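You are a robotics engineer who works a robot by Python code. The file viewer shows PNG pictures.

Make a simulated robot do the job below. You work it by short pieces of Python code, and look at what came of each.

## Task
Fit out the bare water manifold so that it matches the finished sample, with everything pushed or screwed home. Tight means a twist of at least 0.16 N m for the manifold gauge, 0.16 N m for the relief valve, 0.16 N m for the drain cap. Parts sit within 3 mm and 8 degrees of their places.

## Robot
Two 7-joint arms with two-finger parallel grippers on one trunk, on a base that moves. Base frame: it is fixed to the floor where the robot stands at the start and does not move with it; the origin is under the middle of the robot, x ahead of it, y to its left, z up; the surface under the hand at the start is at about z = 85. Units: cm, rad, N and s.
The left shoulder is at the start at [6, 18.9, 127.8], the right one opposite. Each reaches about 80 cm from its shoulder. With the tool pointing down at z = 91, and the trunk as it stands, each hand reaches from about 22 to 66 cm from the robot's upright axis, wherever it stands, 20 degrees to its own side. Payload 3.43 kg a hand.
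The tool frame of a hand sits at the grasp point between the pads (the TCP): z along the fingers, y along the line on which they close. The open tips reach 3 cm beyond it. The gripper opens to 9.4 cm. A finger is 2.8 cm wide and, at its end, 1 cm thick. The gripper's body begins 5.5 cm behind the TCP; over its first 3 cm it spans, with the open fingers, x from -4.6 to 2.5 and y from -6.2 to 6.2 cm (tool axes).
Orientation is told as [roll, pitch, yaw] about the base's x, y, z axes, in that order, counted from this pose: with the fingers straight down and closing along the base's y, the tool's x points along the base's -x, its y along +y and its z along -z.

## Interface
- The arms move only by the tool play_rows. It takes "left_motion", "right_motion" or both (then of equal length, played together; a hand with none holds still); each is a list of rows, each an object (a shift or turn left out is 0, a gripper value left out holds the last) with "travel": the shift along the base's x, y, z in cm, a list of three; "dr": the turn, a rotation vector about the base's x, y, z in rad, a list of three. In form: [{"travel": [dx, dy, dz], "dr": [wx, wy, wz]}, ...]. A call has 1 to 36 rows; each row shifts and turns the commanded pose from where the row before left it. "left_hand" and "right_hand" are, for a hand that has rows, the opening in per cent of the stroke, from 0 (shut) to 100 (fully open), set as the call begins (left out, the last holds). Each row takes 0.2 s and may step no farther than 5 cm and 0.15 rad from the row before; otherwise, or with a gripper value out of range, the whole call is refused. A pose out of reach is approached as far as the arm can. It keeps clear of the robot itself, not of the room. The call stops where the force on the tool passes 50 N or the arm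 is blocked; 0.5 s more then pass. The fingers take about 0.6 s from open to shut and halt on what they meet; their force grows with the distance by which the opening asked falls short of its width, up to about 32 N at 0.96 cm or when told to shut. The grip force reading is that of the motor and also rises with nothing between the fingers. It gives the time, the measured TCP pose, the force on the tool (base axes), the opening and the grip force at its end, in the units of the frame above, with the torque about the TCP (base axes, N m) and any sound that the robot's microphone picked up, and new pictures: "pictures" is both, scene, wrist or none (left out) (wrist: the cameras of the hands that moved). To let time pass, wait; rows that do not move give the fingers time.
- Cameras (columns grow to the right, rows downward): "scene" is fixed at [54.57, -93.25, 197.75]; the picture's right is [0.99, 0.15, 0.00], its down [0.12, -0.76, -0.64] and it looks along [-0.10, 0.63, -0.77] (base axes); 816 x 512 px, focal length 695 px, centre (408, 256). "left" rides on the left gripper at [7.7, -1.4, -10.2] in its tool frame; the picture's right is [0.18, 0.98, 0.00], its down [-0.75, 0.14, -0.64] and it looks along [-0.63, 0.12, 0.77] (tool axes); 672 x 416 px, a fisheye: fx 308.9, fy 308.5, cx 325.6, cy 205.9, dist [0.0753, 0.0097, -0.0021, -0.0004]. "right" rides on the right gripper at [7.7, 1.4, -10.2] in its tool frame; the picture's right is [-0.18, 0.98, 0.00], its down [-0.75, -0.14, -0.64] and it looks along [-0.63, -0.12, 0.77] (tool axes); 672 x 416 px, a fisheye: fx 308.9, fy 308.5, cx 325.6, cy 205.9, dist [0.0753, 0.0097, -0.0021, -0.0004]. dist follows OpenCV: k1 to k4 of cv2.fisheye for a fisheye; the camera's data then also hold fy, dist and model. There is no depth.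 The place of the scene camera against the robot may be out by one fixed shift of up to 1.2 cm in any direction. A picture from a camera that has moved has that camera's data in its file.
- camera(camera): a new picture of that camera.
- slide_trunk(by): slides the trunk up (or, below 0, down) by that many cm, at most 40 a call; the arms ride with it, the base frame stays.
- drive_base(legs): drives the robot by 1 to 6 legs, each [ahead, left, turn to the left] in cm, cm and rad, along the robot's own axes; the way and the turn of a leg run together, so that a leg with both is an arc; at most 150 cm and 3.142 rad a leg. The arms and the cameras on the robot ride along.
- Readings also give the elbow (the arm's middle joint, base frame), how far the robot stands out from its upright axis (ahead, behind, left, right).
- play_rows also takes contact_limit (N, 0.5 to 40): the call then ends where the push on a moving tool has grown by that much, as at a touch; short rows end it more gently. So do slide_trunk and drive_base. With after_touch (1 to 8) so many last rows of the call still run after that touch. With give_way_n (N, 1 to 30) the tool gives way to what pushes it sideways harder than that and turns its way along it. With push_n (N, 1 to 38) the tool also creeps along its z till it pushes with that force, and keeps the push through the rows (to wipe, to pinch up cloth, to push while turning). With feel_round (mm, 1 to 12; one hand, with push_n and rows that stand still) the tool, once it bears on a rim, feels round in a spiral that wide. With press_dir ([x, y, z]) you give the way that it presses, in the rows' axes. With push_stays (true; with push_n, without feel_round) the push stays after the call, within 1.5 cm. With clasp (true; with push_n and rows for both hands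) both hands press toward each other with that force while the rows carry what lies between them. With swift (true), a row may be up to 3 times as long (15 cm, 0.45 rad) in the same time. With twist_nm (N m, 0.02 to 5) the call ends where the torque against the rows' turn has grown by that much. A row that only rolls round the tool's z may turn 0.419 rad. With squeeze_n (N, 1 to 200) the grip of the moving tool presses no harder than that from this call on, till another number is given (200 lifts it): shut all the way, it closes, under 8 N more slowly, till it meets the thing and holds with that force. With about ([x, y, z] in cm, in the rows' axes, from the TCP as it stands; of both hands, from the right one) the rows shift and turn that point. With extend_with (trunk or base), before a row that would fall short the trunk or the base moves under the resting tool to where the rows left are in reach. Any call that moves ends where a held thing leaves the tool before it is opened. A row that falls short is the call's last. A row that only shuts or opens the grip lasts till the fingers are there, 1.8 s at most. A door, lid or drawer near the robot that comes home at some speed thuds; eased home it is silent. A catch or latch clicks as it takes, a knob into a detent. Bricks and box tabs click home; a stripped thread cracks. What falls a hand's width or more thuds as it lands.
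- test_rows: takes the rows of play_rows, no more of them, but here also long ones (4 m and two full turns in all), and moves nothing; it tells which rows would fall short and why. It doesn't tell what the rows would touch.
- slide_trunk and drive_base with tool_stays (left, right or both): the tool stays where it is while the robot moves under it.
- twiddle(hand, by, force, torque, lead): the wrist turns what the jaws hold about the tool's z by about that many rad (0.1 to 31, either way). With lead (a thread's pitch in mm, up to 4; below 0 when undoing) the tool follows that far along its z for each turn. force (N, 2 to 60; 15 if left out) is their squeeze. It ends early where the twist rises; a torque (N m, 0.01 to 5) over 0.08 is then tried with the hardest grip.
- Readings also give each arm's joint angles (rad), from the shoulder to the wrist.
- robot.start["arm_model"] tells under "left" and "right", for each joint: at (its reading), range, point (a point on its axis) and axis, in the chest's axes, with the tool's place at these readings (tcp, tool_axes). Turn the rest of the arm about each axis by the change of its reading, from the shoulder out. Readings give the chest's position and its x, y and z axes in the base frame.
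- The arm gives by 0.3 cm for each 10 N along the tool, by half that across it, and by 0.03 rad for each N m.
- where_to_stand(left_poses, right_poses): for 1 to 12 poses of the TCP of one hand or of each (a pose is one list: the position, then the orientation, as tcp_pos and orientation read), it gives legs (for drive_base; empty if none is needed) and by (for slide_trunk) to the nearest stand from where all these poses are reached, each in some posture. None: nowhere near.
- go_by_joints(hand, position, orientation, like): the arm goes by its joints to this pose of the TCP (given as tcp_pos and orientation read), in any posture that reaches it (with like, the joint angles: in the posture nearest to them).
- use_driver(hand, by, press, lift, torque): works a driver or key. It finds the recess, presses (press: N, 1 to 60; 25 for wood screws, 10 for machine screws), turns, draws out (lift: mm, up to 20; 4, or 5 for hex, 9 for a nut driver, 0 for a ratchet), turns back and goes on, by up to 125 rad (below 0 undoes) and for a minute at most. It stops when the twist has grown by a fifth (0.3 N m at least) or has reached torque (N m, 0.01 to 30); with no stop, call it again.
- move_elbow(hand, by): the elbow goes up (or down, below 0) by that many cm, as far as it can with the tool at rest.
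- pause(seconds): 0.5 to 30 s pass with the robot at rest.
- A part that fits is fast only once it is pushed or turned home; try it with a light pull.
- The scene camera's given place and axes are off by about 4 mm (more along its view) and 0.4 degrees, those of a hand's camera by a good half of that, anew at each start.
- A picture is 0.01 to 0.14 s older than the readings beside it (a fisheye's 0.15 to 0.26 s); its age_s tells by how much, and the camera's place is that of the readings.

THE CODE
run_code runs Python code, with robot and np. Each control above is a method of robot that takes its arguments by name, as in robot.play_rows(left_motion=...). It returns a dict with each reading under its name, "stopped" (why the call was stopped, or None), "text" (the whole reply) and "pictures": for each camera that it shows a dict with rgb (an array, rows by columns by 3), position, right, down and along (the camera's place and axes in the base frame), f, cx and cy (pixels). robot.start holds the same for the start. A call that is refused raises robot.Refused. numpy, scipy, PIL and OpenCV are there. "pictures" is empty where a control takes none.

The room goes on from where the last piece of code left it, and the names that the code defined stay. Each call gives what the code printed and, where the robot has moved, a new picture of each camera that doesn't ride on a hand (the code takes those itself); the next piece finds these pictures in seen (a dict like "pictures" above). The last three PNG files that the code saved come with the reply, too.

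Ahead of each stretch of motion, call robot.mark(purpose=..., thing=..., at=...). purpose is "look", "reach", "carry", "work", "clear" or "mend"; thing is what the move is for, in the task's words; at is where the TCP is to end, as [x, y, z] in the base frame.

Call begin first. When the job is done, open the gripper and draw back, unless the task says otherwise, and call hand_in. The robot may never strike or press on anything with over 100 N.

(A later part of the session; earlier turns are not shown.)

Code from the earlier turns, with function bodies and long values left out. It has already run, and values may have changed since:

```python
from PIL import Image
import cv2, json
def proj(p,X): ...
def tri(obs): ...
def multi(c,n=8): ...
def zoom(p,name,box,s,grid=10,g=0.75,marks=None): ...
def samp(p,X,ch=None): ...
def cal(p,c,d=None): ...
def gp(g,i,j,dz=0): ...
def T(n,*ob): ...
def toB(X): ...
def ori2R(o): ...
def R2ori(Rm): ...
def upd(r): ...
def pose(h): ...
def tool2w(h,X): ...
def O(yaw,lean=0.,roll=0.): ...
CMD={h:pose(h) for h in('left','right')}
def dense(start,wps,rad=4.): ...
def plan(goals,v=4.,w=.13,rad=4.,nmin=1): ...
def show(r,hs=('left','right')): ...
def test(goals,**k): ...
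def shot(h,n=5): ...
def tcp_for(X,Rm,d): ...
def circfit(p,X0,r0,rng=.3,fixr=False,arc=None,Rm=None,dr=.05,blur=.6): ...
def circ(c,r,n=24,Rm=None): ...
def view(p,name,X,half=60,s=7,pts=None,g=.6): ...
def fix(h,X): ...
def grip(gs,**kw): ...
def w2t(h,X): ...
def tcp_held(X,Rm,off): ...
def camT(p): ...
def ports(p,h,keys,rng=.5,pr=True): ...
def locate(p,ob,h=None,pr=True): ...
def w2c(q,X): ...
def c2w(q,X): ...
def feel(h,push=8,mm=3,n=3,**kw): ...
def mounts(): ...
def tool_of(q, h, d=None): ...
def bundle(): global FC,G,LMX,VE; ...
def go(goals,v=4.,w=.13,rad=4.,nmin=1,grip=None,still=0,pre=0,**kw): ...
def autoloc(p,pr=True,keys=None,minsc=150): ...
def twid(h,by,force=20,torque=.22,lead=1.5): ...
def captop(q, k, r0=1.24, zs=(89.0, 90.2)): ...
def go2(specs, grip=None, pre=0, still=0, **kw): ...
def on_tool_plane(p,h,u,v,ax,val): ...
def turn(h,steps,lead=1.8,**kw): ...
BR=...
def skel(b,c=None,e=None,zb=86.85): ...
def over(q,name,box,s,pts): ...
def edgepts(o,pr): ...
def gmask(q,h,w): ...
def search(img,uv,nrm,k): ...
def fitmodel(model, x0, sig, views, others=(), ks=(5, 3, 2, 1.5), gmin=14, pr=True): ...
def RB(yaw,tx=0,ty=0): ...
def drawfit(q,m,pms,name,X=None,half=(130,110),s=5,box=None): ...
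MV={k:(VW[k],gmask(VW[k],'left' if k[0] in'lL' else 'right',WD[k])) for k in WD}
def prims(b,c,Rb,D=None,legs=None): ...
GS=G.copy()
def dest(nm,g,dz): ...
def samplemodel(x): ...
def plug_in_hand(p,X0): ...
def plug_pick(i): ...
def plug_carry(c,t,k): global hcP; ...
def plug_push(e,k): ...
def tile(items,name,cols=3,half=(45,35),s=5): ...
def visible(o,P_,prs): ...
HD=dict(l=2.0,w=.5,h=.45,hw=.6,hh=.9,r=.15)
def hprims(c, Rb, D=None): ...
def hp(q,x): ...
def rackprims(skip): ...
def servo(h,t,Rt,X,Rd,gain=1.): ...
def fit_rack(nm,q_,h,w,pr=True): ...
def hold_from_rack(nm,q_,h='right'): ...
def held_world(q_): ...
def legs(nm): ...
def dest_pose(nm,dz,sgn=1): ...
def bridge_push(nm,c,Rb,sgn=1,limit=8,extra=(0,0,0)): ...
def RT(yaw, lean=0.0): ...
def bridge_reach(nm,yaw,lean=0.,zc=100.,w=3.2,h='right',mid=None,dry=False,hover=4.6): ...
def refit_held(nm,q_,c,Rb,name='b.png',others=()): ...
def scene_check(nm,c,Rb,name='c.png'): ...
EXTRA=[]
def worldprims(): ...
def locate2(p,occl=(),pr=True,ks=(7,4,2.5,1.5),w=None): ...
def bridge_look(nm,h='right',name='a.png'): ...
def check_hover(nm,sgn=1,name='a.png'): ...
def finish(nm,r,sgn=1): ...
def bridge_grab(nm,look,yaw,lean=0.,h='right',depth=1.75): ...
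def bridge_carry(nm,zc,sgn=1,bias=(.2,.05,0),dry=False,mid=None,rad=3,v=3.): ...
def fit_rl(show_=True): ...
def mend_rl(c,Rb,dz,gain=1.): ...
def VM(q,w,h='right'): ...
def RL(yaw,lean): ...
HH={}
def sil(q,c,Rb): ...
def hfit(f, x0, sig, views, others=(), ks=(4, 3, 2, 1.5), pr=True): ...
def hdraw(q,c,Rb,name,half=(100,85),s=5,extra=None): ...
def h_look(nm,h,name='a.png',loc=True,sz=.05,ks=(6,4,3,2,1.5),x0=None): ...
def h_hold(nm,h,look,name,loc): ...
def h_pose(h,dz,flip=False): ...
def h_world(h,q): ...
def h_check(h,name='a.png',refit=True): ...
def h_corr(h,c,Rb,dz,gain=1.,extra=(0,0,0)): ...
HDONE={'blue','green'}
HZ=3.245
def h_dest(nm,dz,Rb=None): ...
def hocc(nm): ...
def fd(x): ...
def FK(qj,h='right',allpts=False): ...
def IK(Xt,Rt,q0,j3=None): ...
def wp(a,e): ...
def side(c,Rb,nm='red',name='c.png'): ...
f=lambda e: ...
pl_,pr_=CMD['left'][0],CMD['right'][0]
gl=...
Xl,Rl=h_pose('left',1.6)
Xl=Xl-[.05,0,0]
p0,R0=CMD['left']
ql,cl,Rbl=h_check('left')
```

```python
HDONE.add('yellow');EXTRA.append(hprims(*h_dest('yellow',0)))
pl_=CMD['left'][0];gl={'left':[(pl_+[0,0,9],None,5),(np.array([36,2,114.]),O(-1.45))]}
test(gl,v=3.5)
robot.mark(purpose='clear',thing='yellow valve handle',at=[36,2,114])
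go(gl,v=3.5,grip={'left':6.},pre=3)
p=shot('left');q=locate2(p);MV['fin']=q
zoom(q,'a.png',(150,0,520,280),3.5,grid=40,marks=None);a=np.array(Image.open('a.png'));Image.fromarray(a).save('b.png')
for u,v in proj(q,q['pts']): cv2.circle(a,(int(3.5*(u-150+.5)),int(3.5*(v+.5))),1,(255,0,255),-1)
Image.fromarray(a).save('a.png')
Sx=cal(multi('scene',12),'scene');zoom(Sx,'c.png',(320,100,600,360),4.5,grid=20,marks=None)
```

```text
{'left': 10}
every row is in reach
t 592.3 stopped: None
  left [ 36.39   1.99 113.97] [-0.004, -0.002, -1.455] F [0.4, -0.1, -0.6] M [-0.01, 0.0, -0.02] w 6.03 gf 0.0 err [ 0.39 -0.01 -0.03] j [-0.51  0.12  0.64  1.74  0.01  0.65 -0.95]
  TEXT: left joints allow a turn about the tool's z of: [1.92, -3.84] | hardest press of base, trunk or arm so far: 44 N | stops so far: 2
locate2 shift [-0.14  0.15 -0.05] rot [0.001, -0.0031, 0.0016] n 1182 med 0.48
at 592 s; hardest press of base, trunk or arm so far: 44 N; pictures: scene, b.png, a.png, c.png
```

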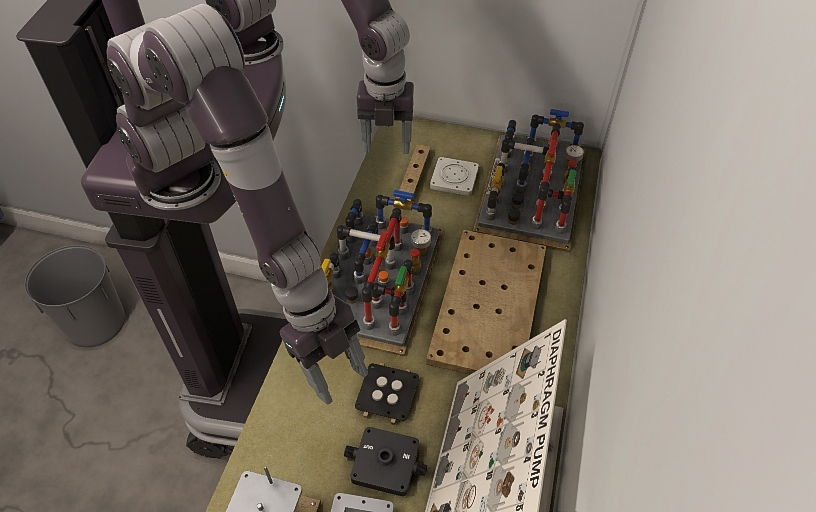

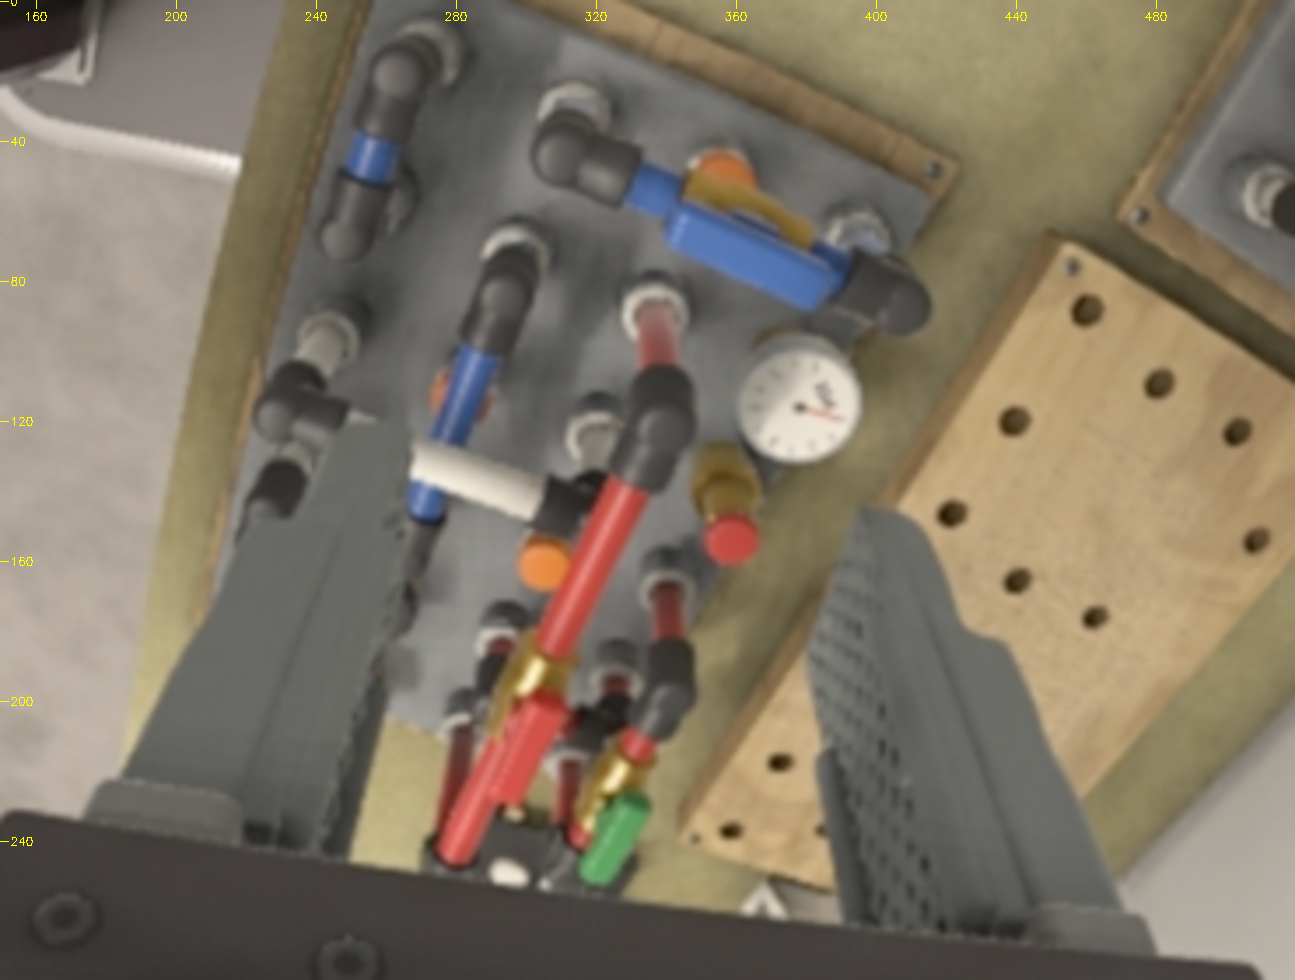

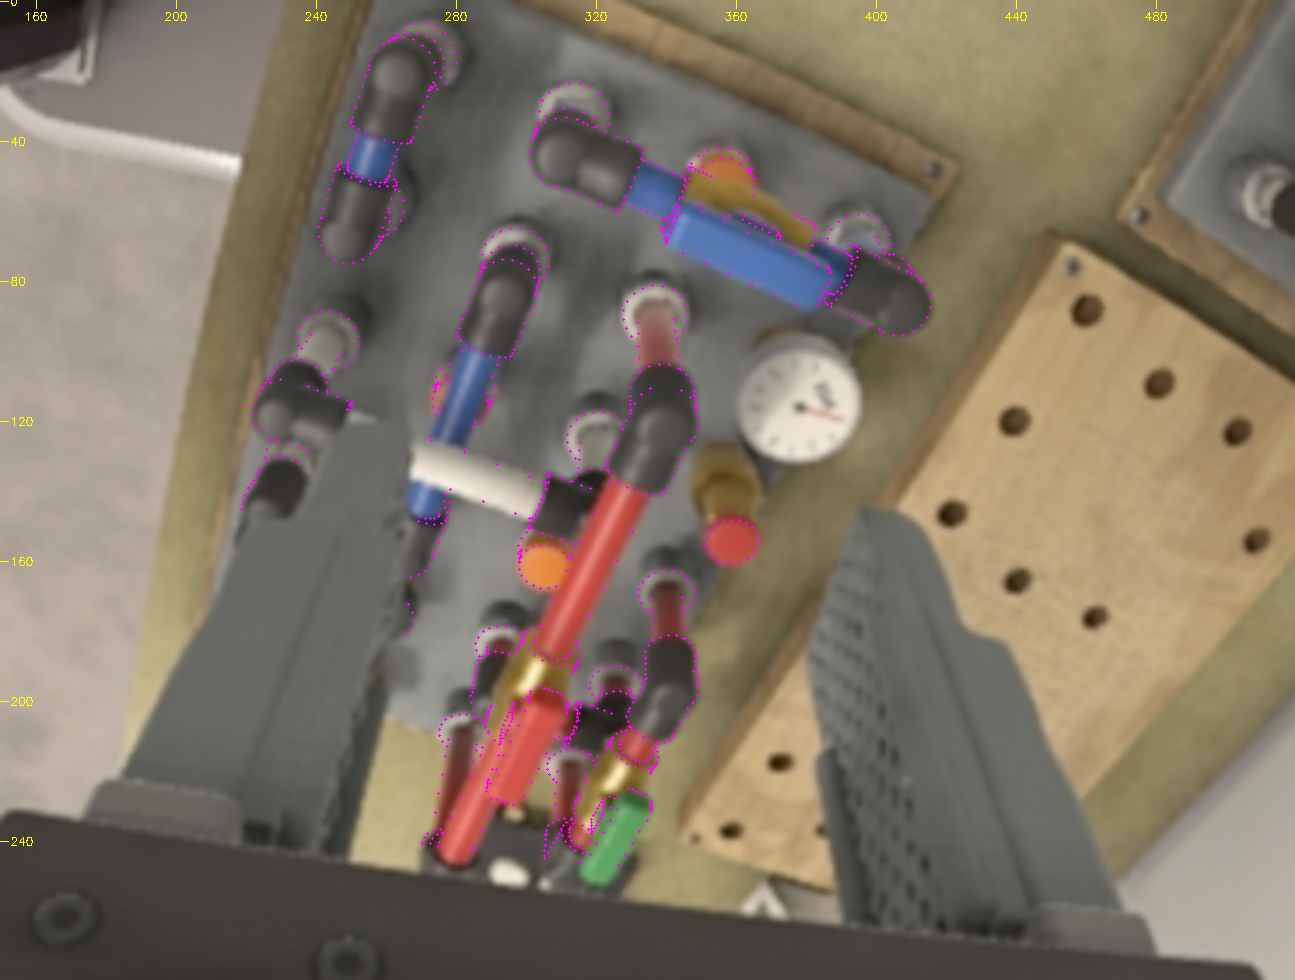

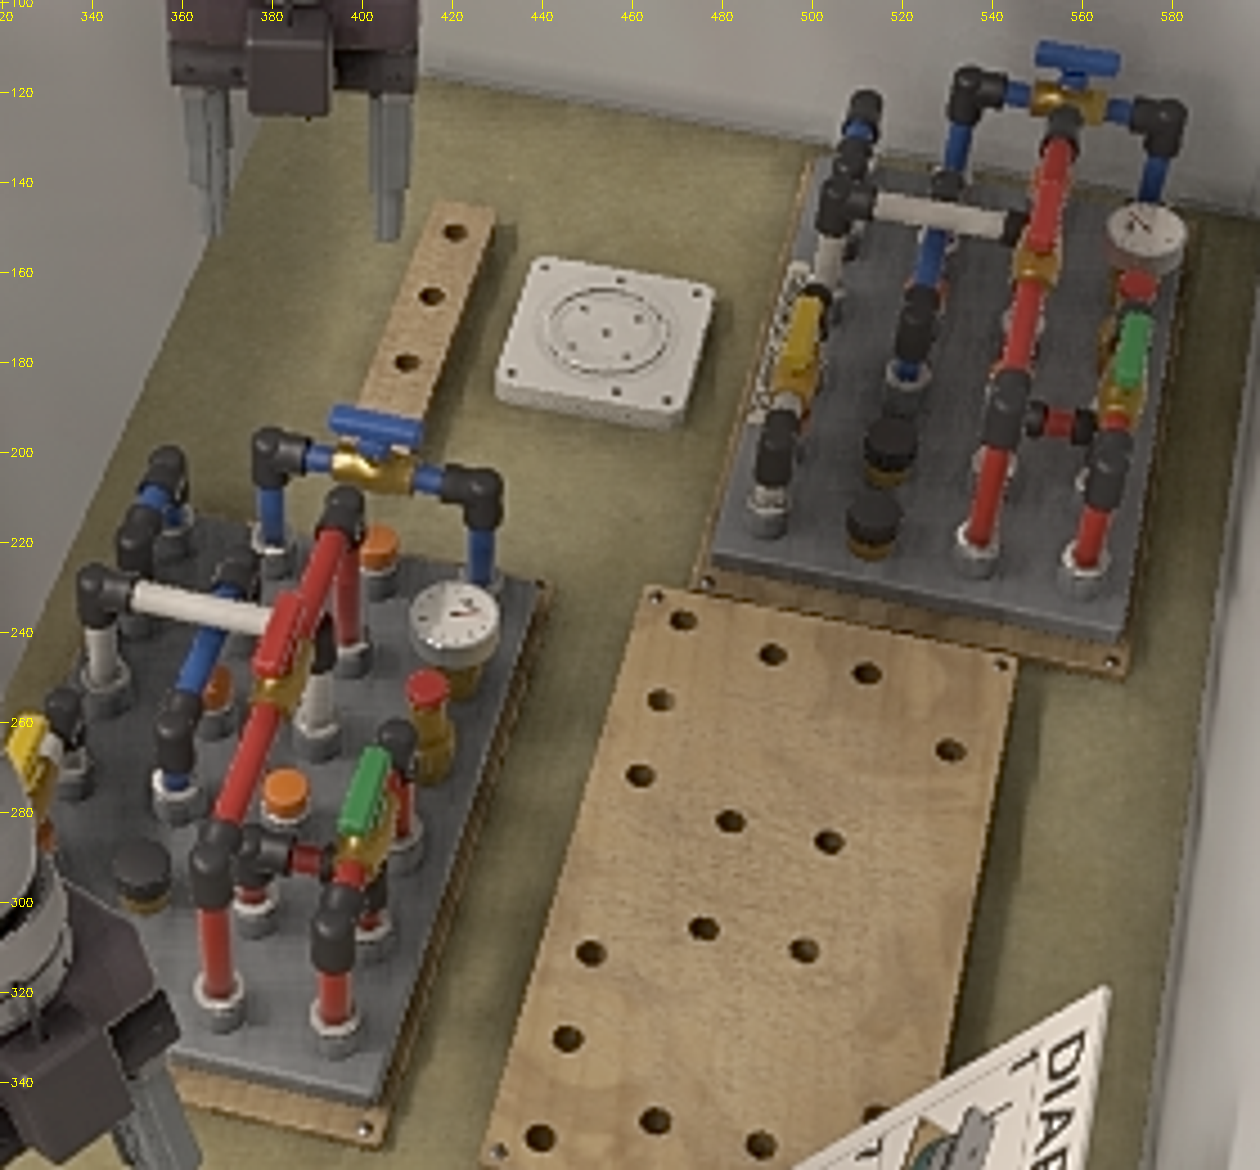

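```python
def overlay(q,name,shift,box,s):
    W=worldprims();cam=q['position']-shift;P_=np.vstack([edgepts(cam,pm)[0] for pm in W]);P_=P_[visible(cam,P_,W)]+shift
    zoom(q,name,box,s,grid=40,marks=None);a=np.array(Image.open(name))
    for u,v in proj(q,P_[::2] if q is Sx else P_): cv2.circle(a,(int(s*(u-box[0]+.5)),int(s*(v-box[1]+.5))),1,(255,0,255),-1)
    Image.fromarray(a).save(name)
sh=np.array(GS[:3])-np.array(G[:3]);print(sh,GS[3]-G[3])
overlay(Sx,'a.png',sh,(470,100,595,250),8)
overlay(Sx,'b.png',np.zeros(3),(305,180,445,345),7)
qy=MV['yA'];vs=[VM(qy,3.01,'left')]
cw=dest('wv',G,2.19)[0]+sh
xb=fitmodel(lambda x:prims(BR['wv'],x[:3],RB(G[3]),legs=3.3),cw,np.array([.3,.3,.3]),vs,[hprims(cw+[0,0,3.2],RB(G[3]))],ks=(8,5,3,2,1.5))
HD.update(l=2.08,hw=.70,w=.58)
hdraw(qy,xb+[0,0,HZ],RB(G[3]),'c.png',(110,110),5,extra=edgepts(qy['position'],prims(BR['wv'],xb,RB(G[3]),legs=3.3))[0])
```

```text
[30.31 30.62  0.  ] 0.0
fit [57.537, 15.207, 92.203] sd [0.015, 0.005, 0.018] n [166] med 0.9
at 592 s; hardest press of base, trunk or arm so far: 44 N; pictures: a.png, b.png, c.png
```

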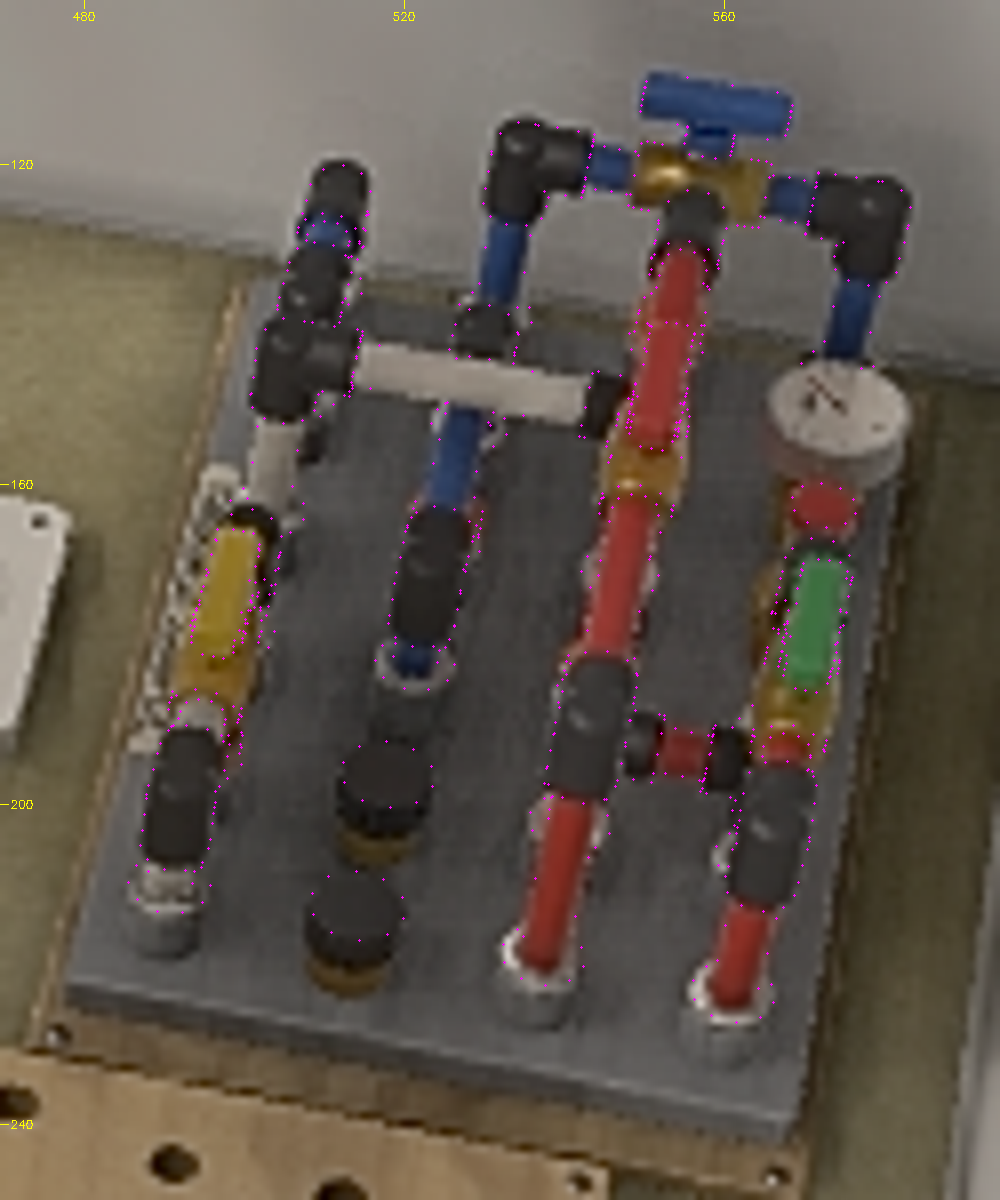

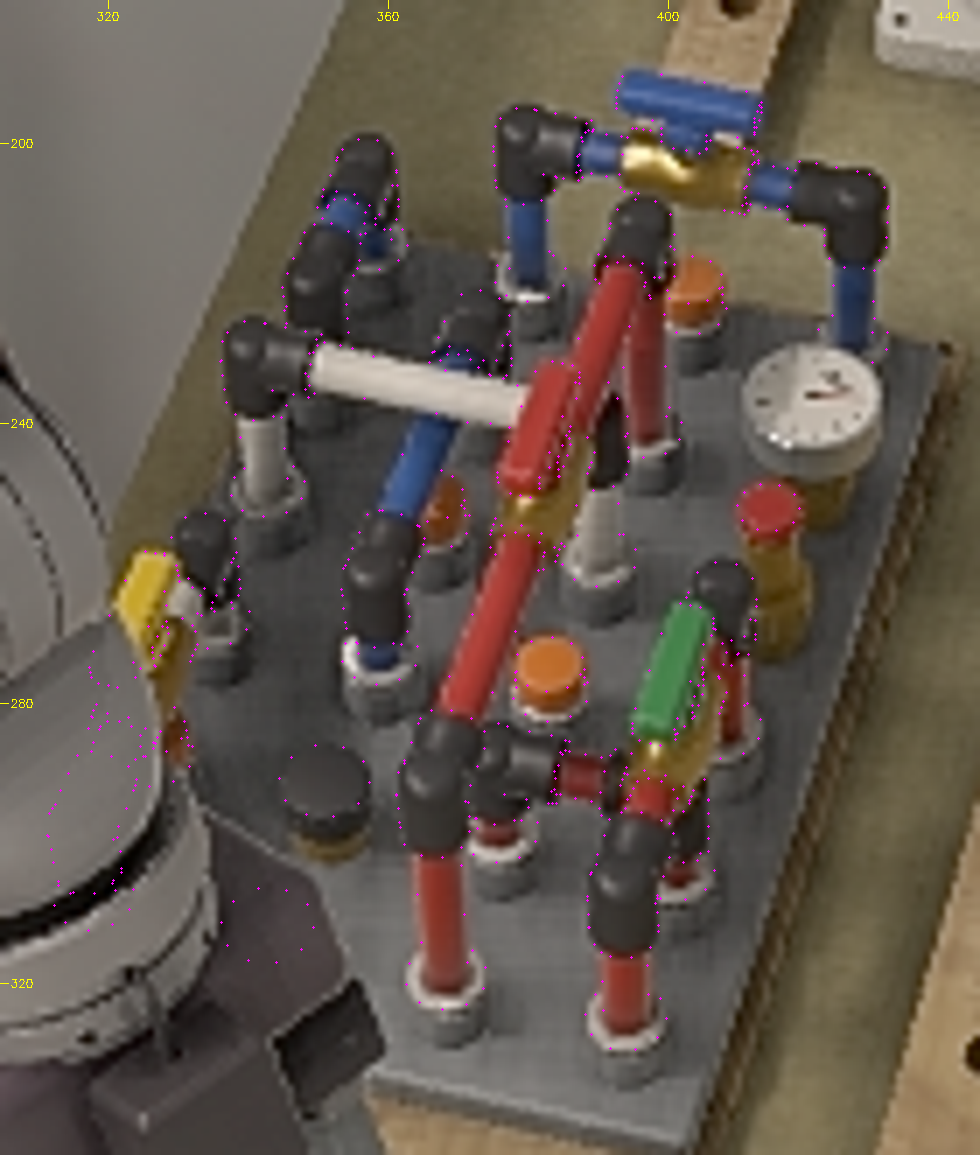

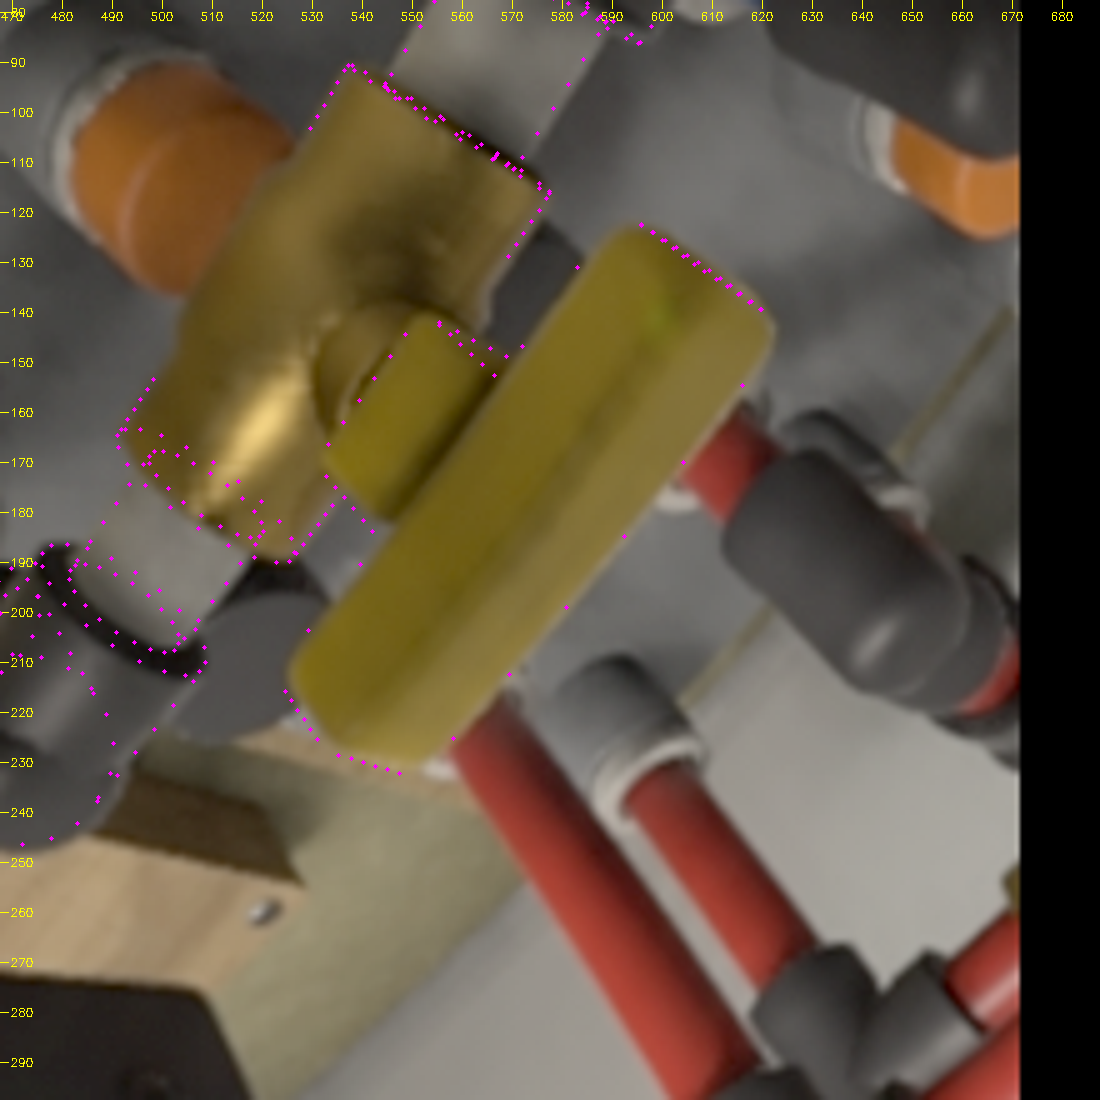

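Request:
hand_in()

```text
Handed in.
```

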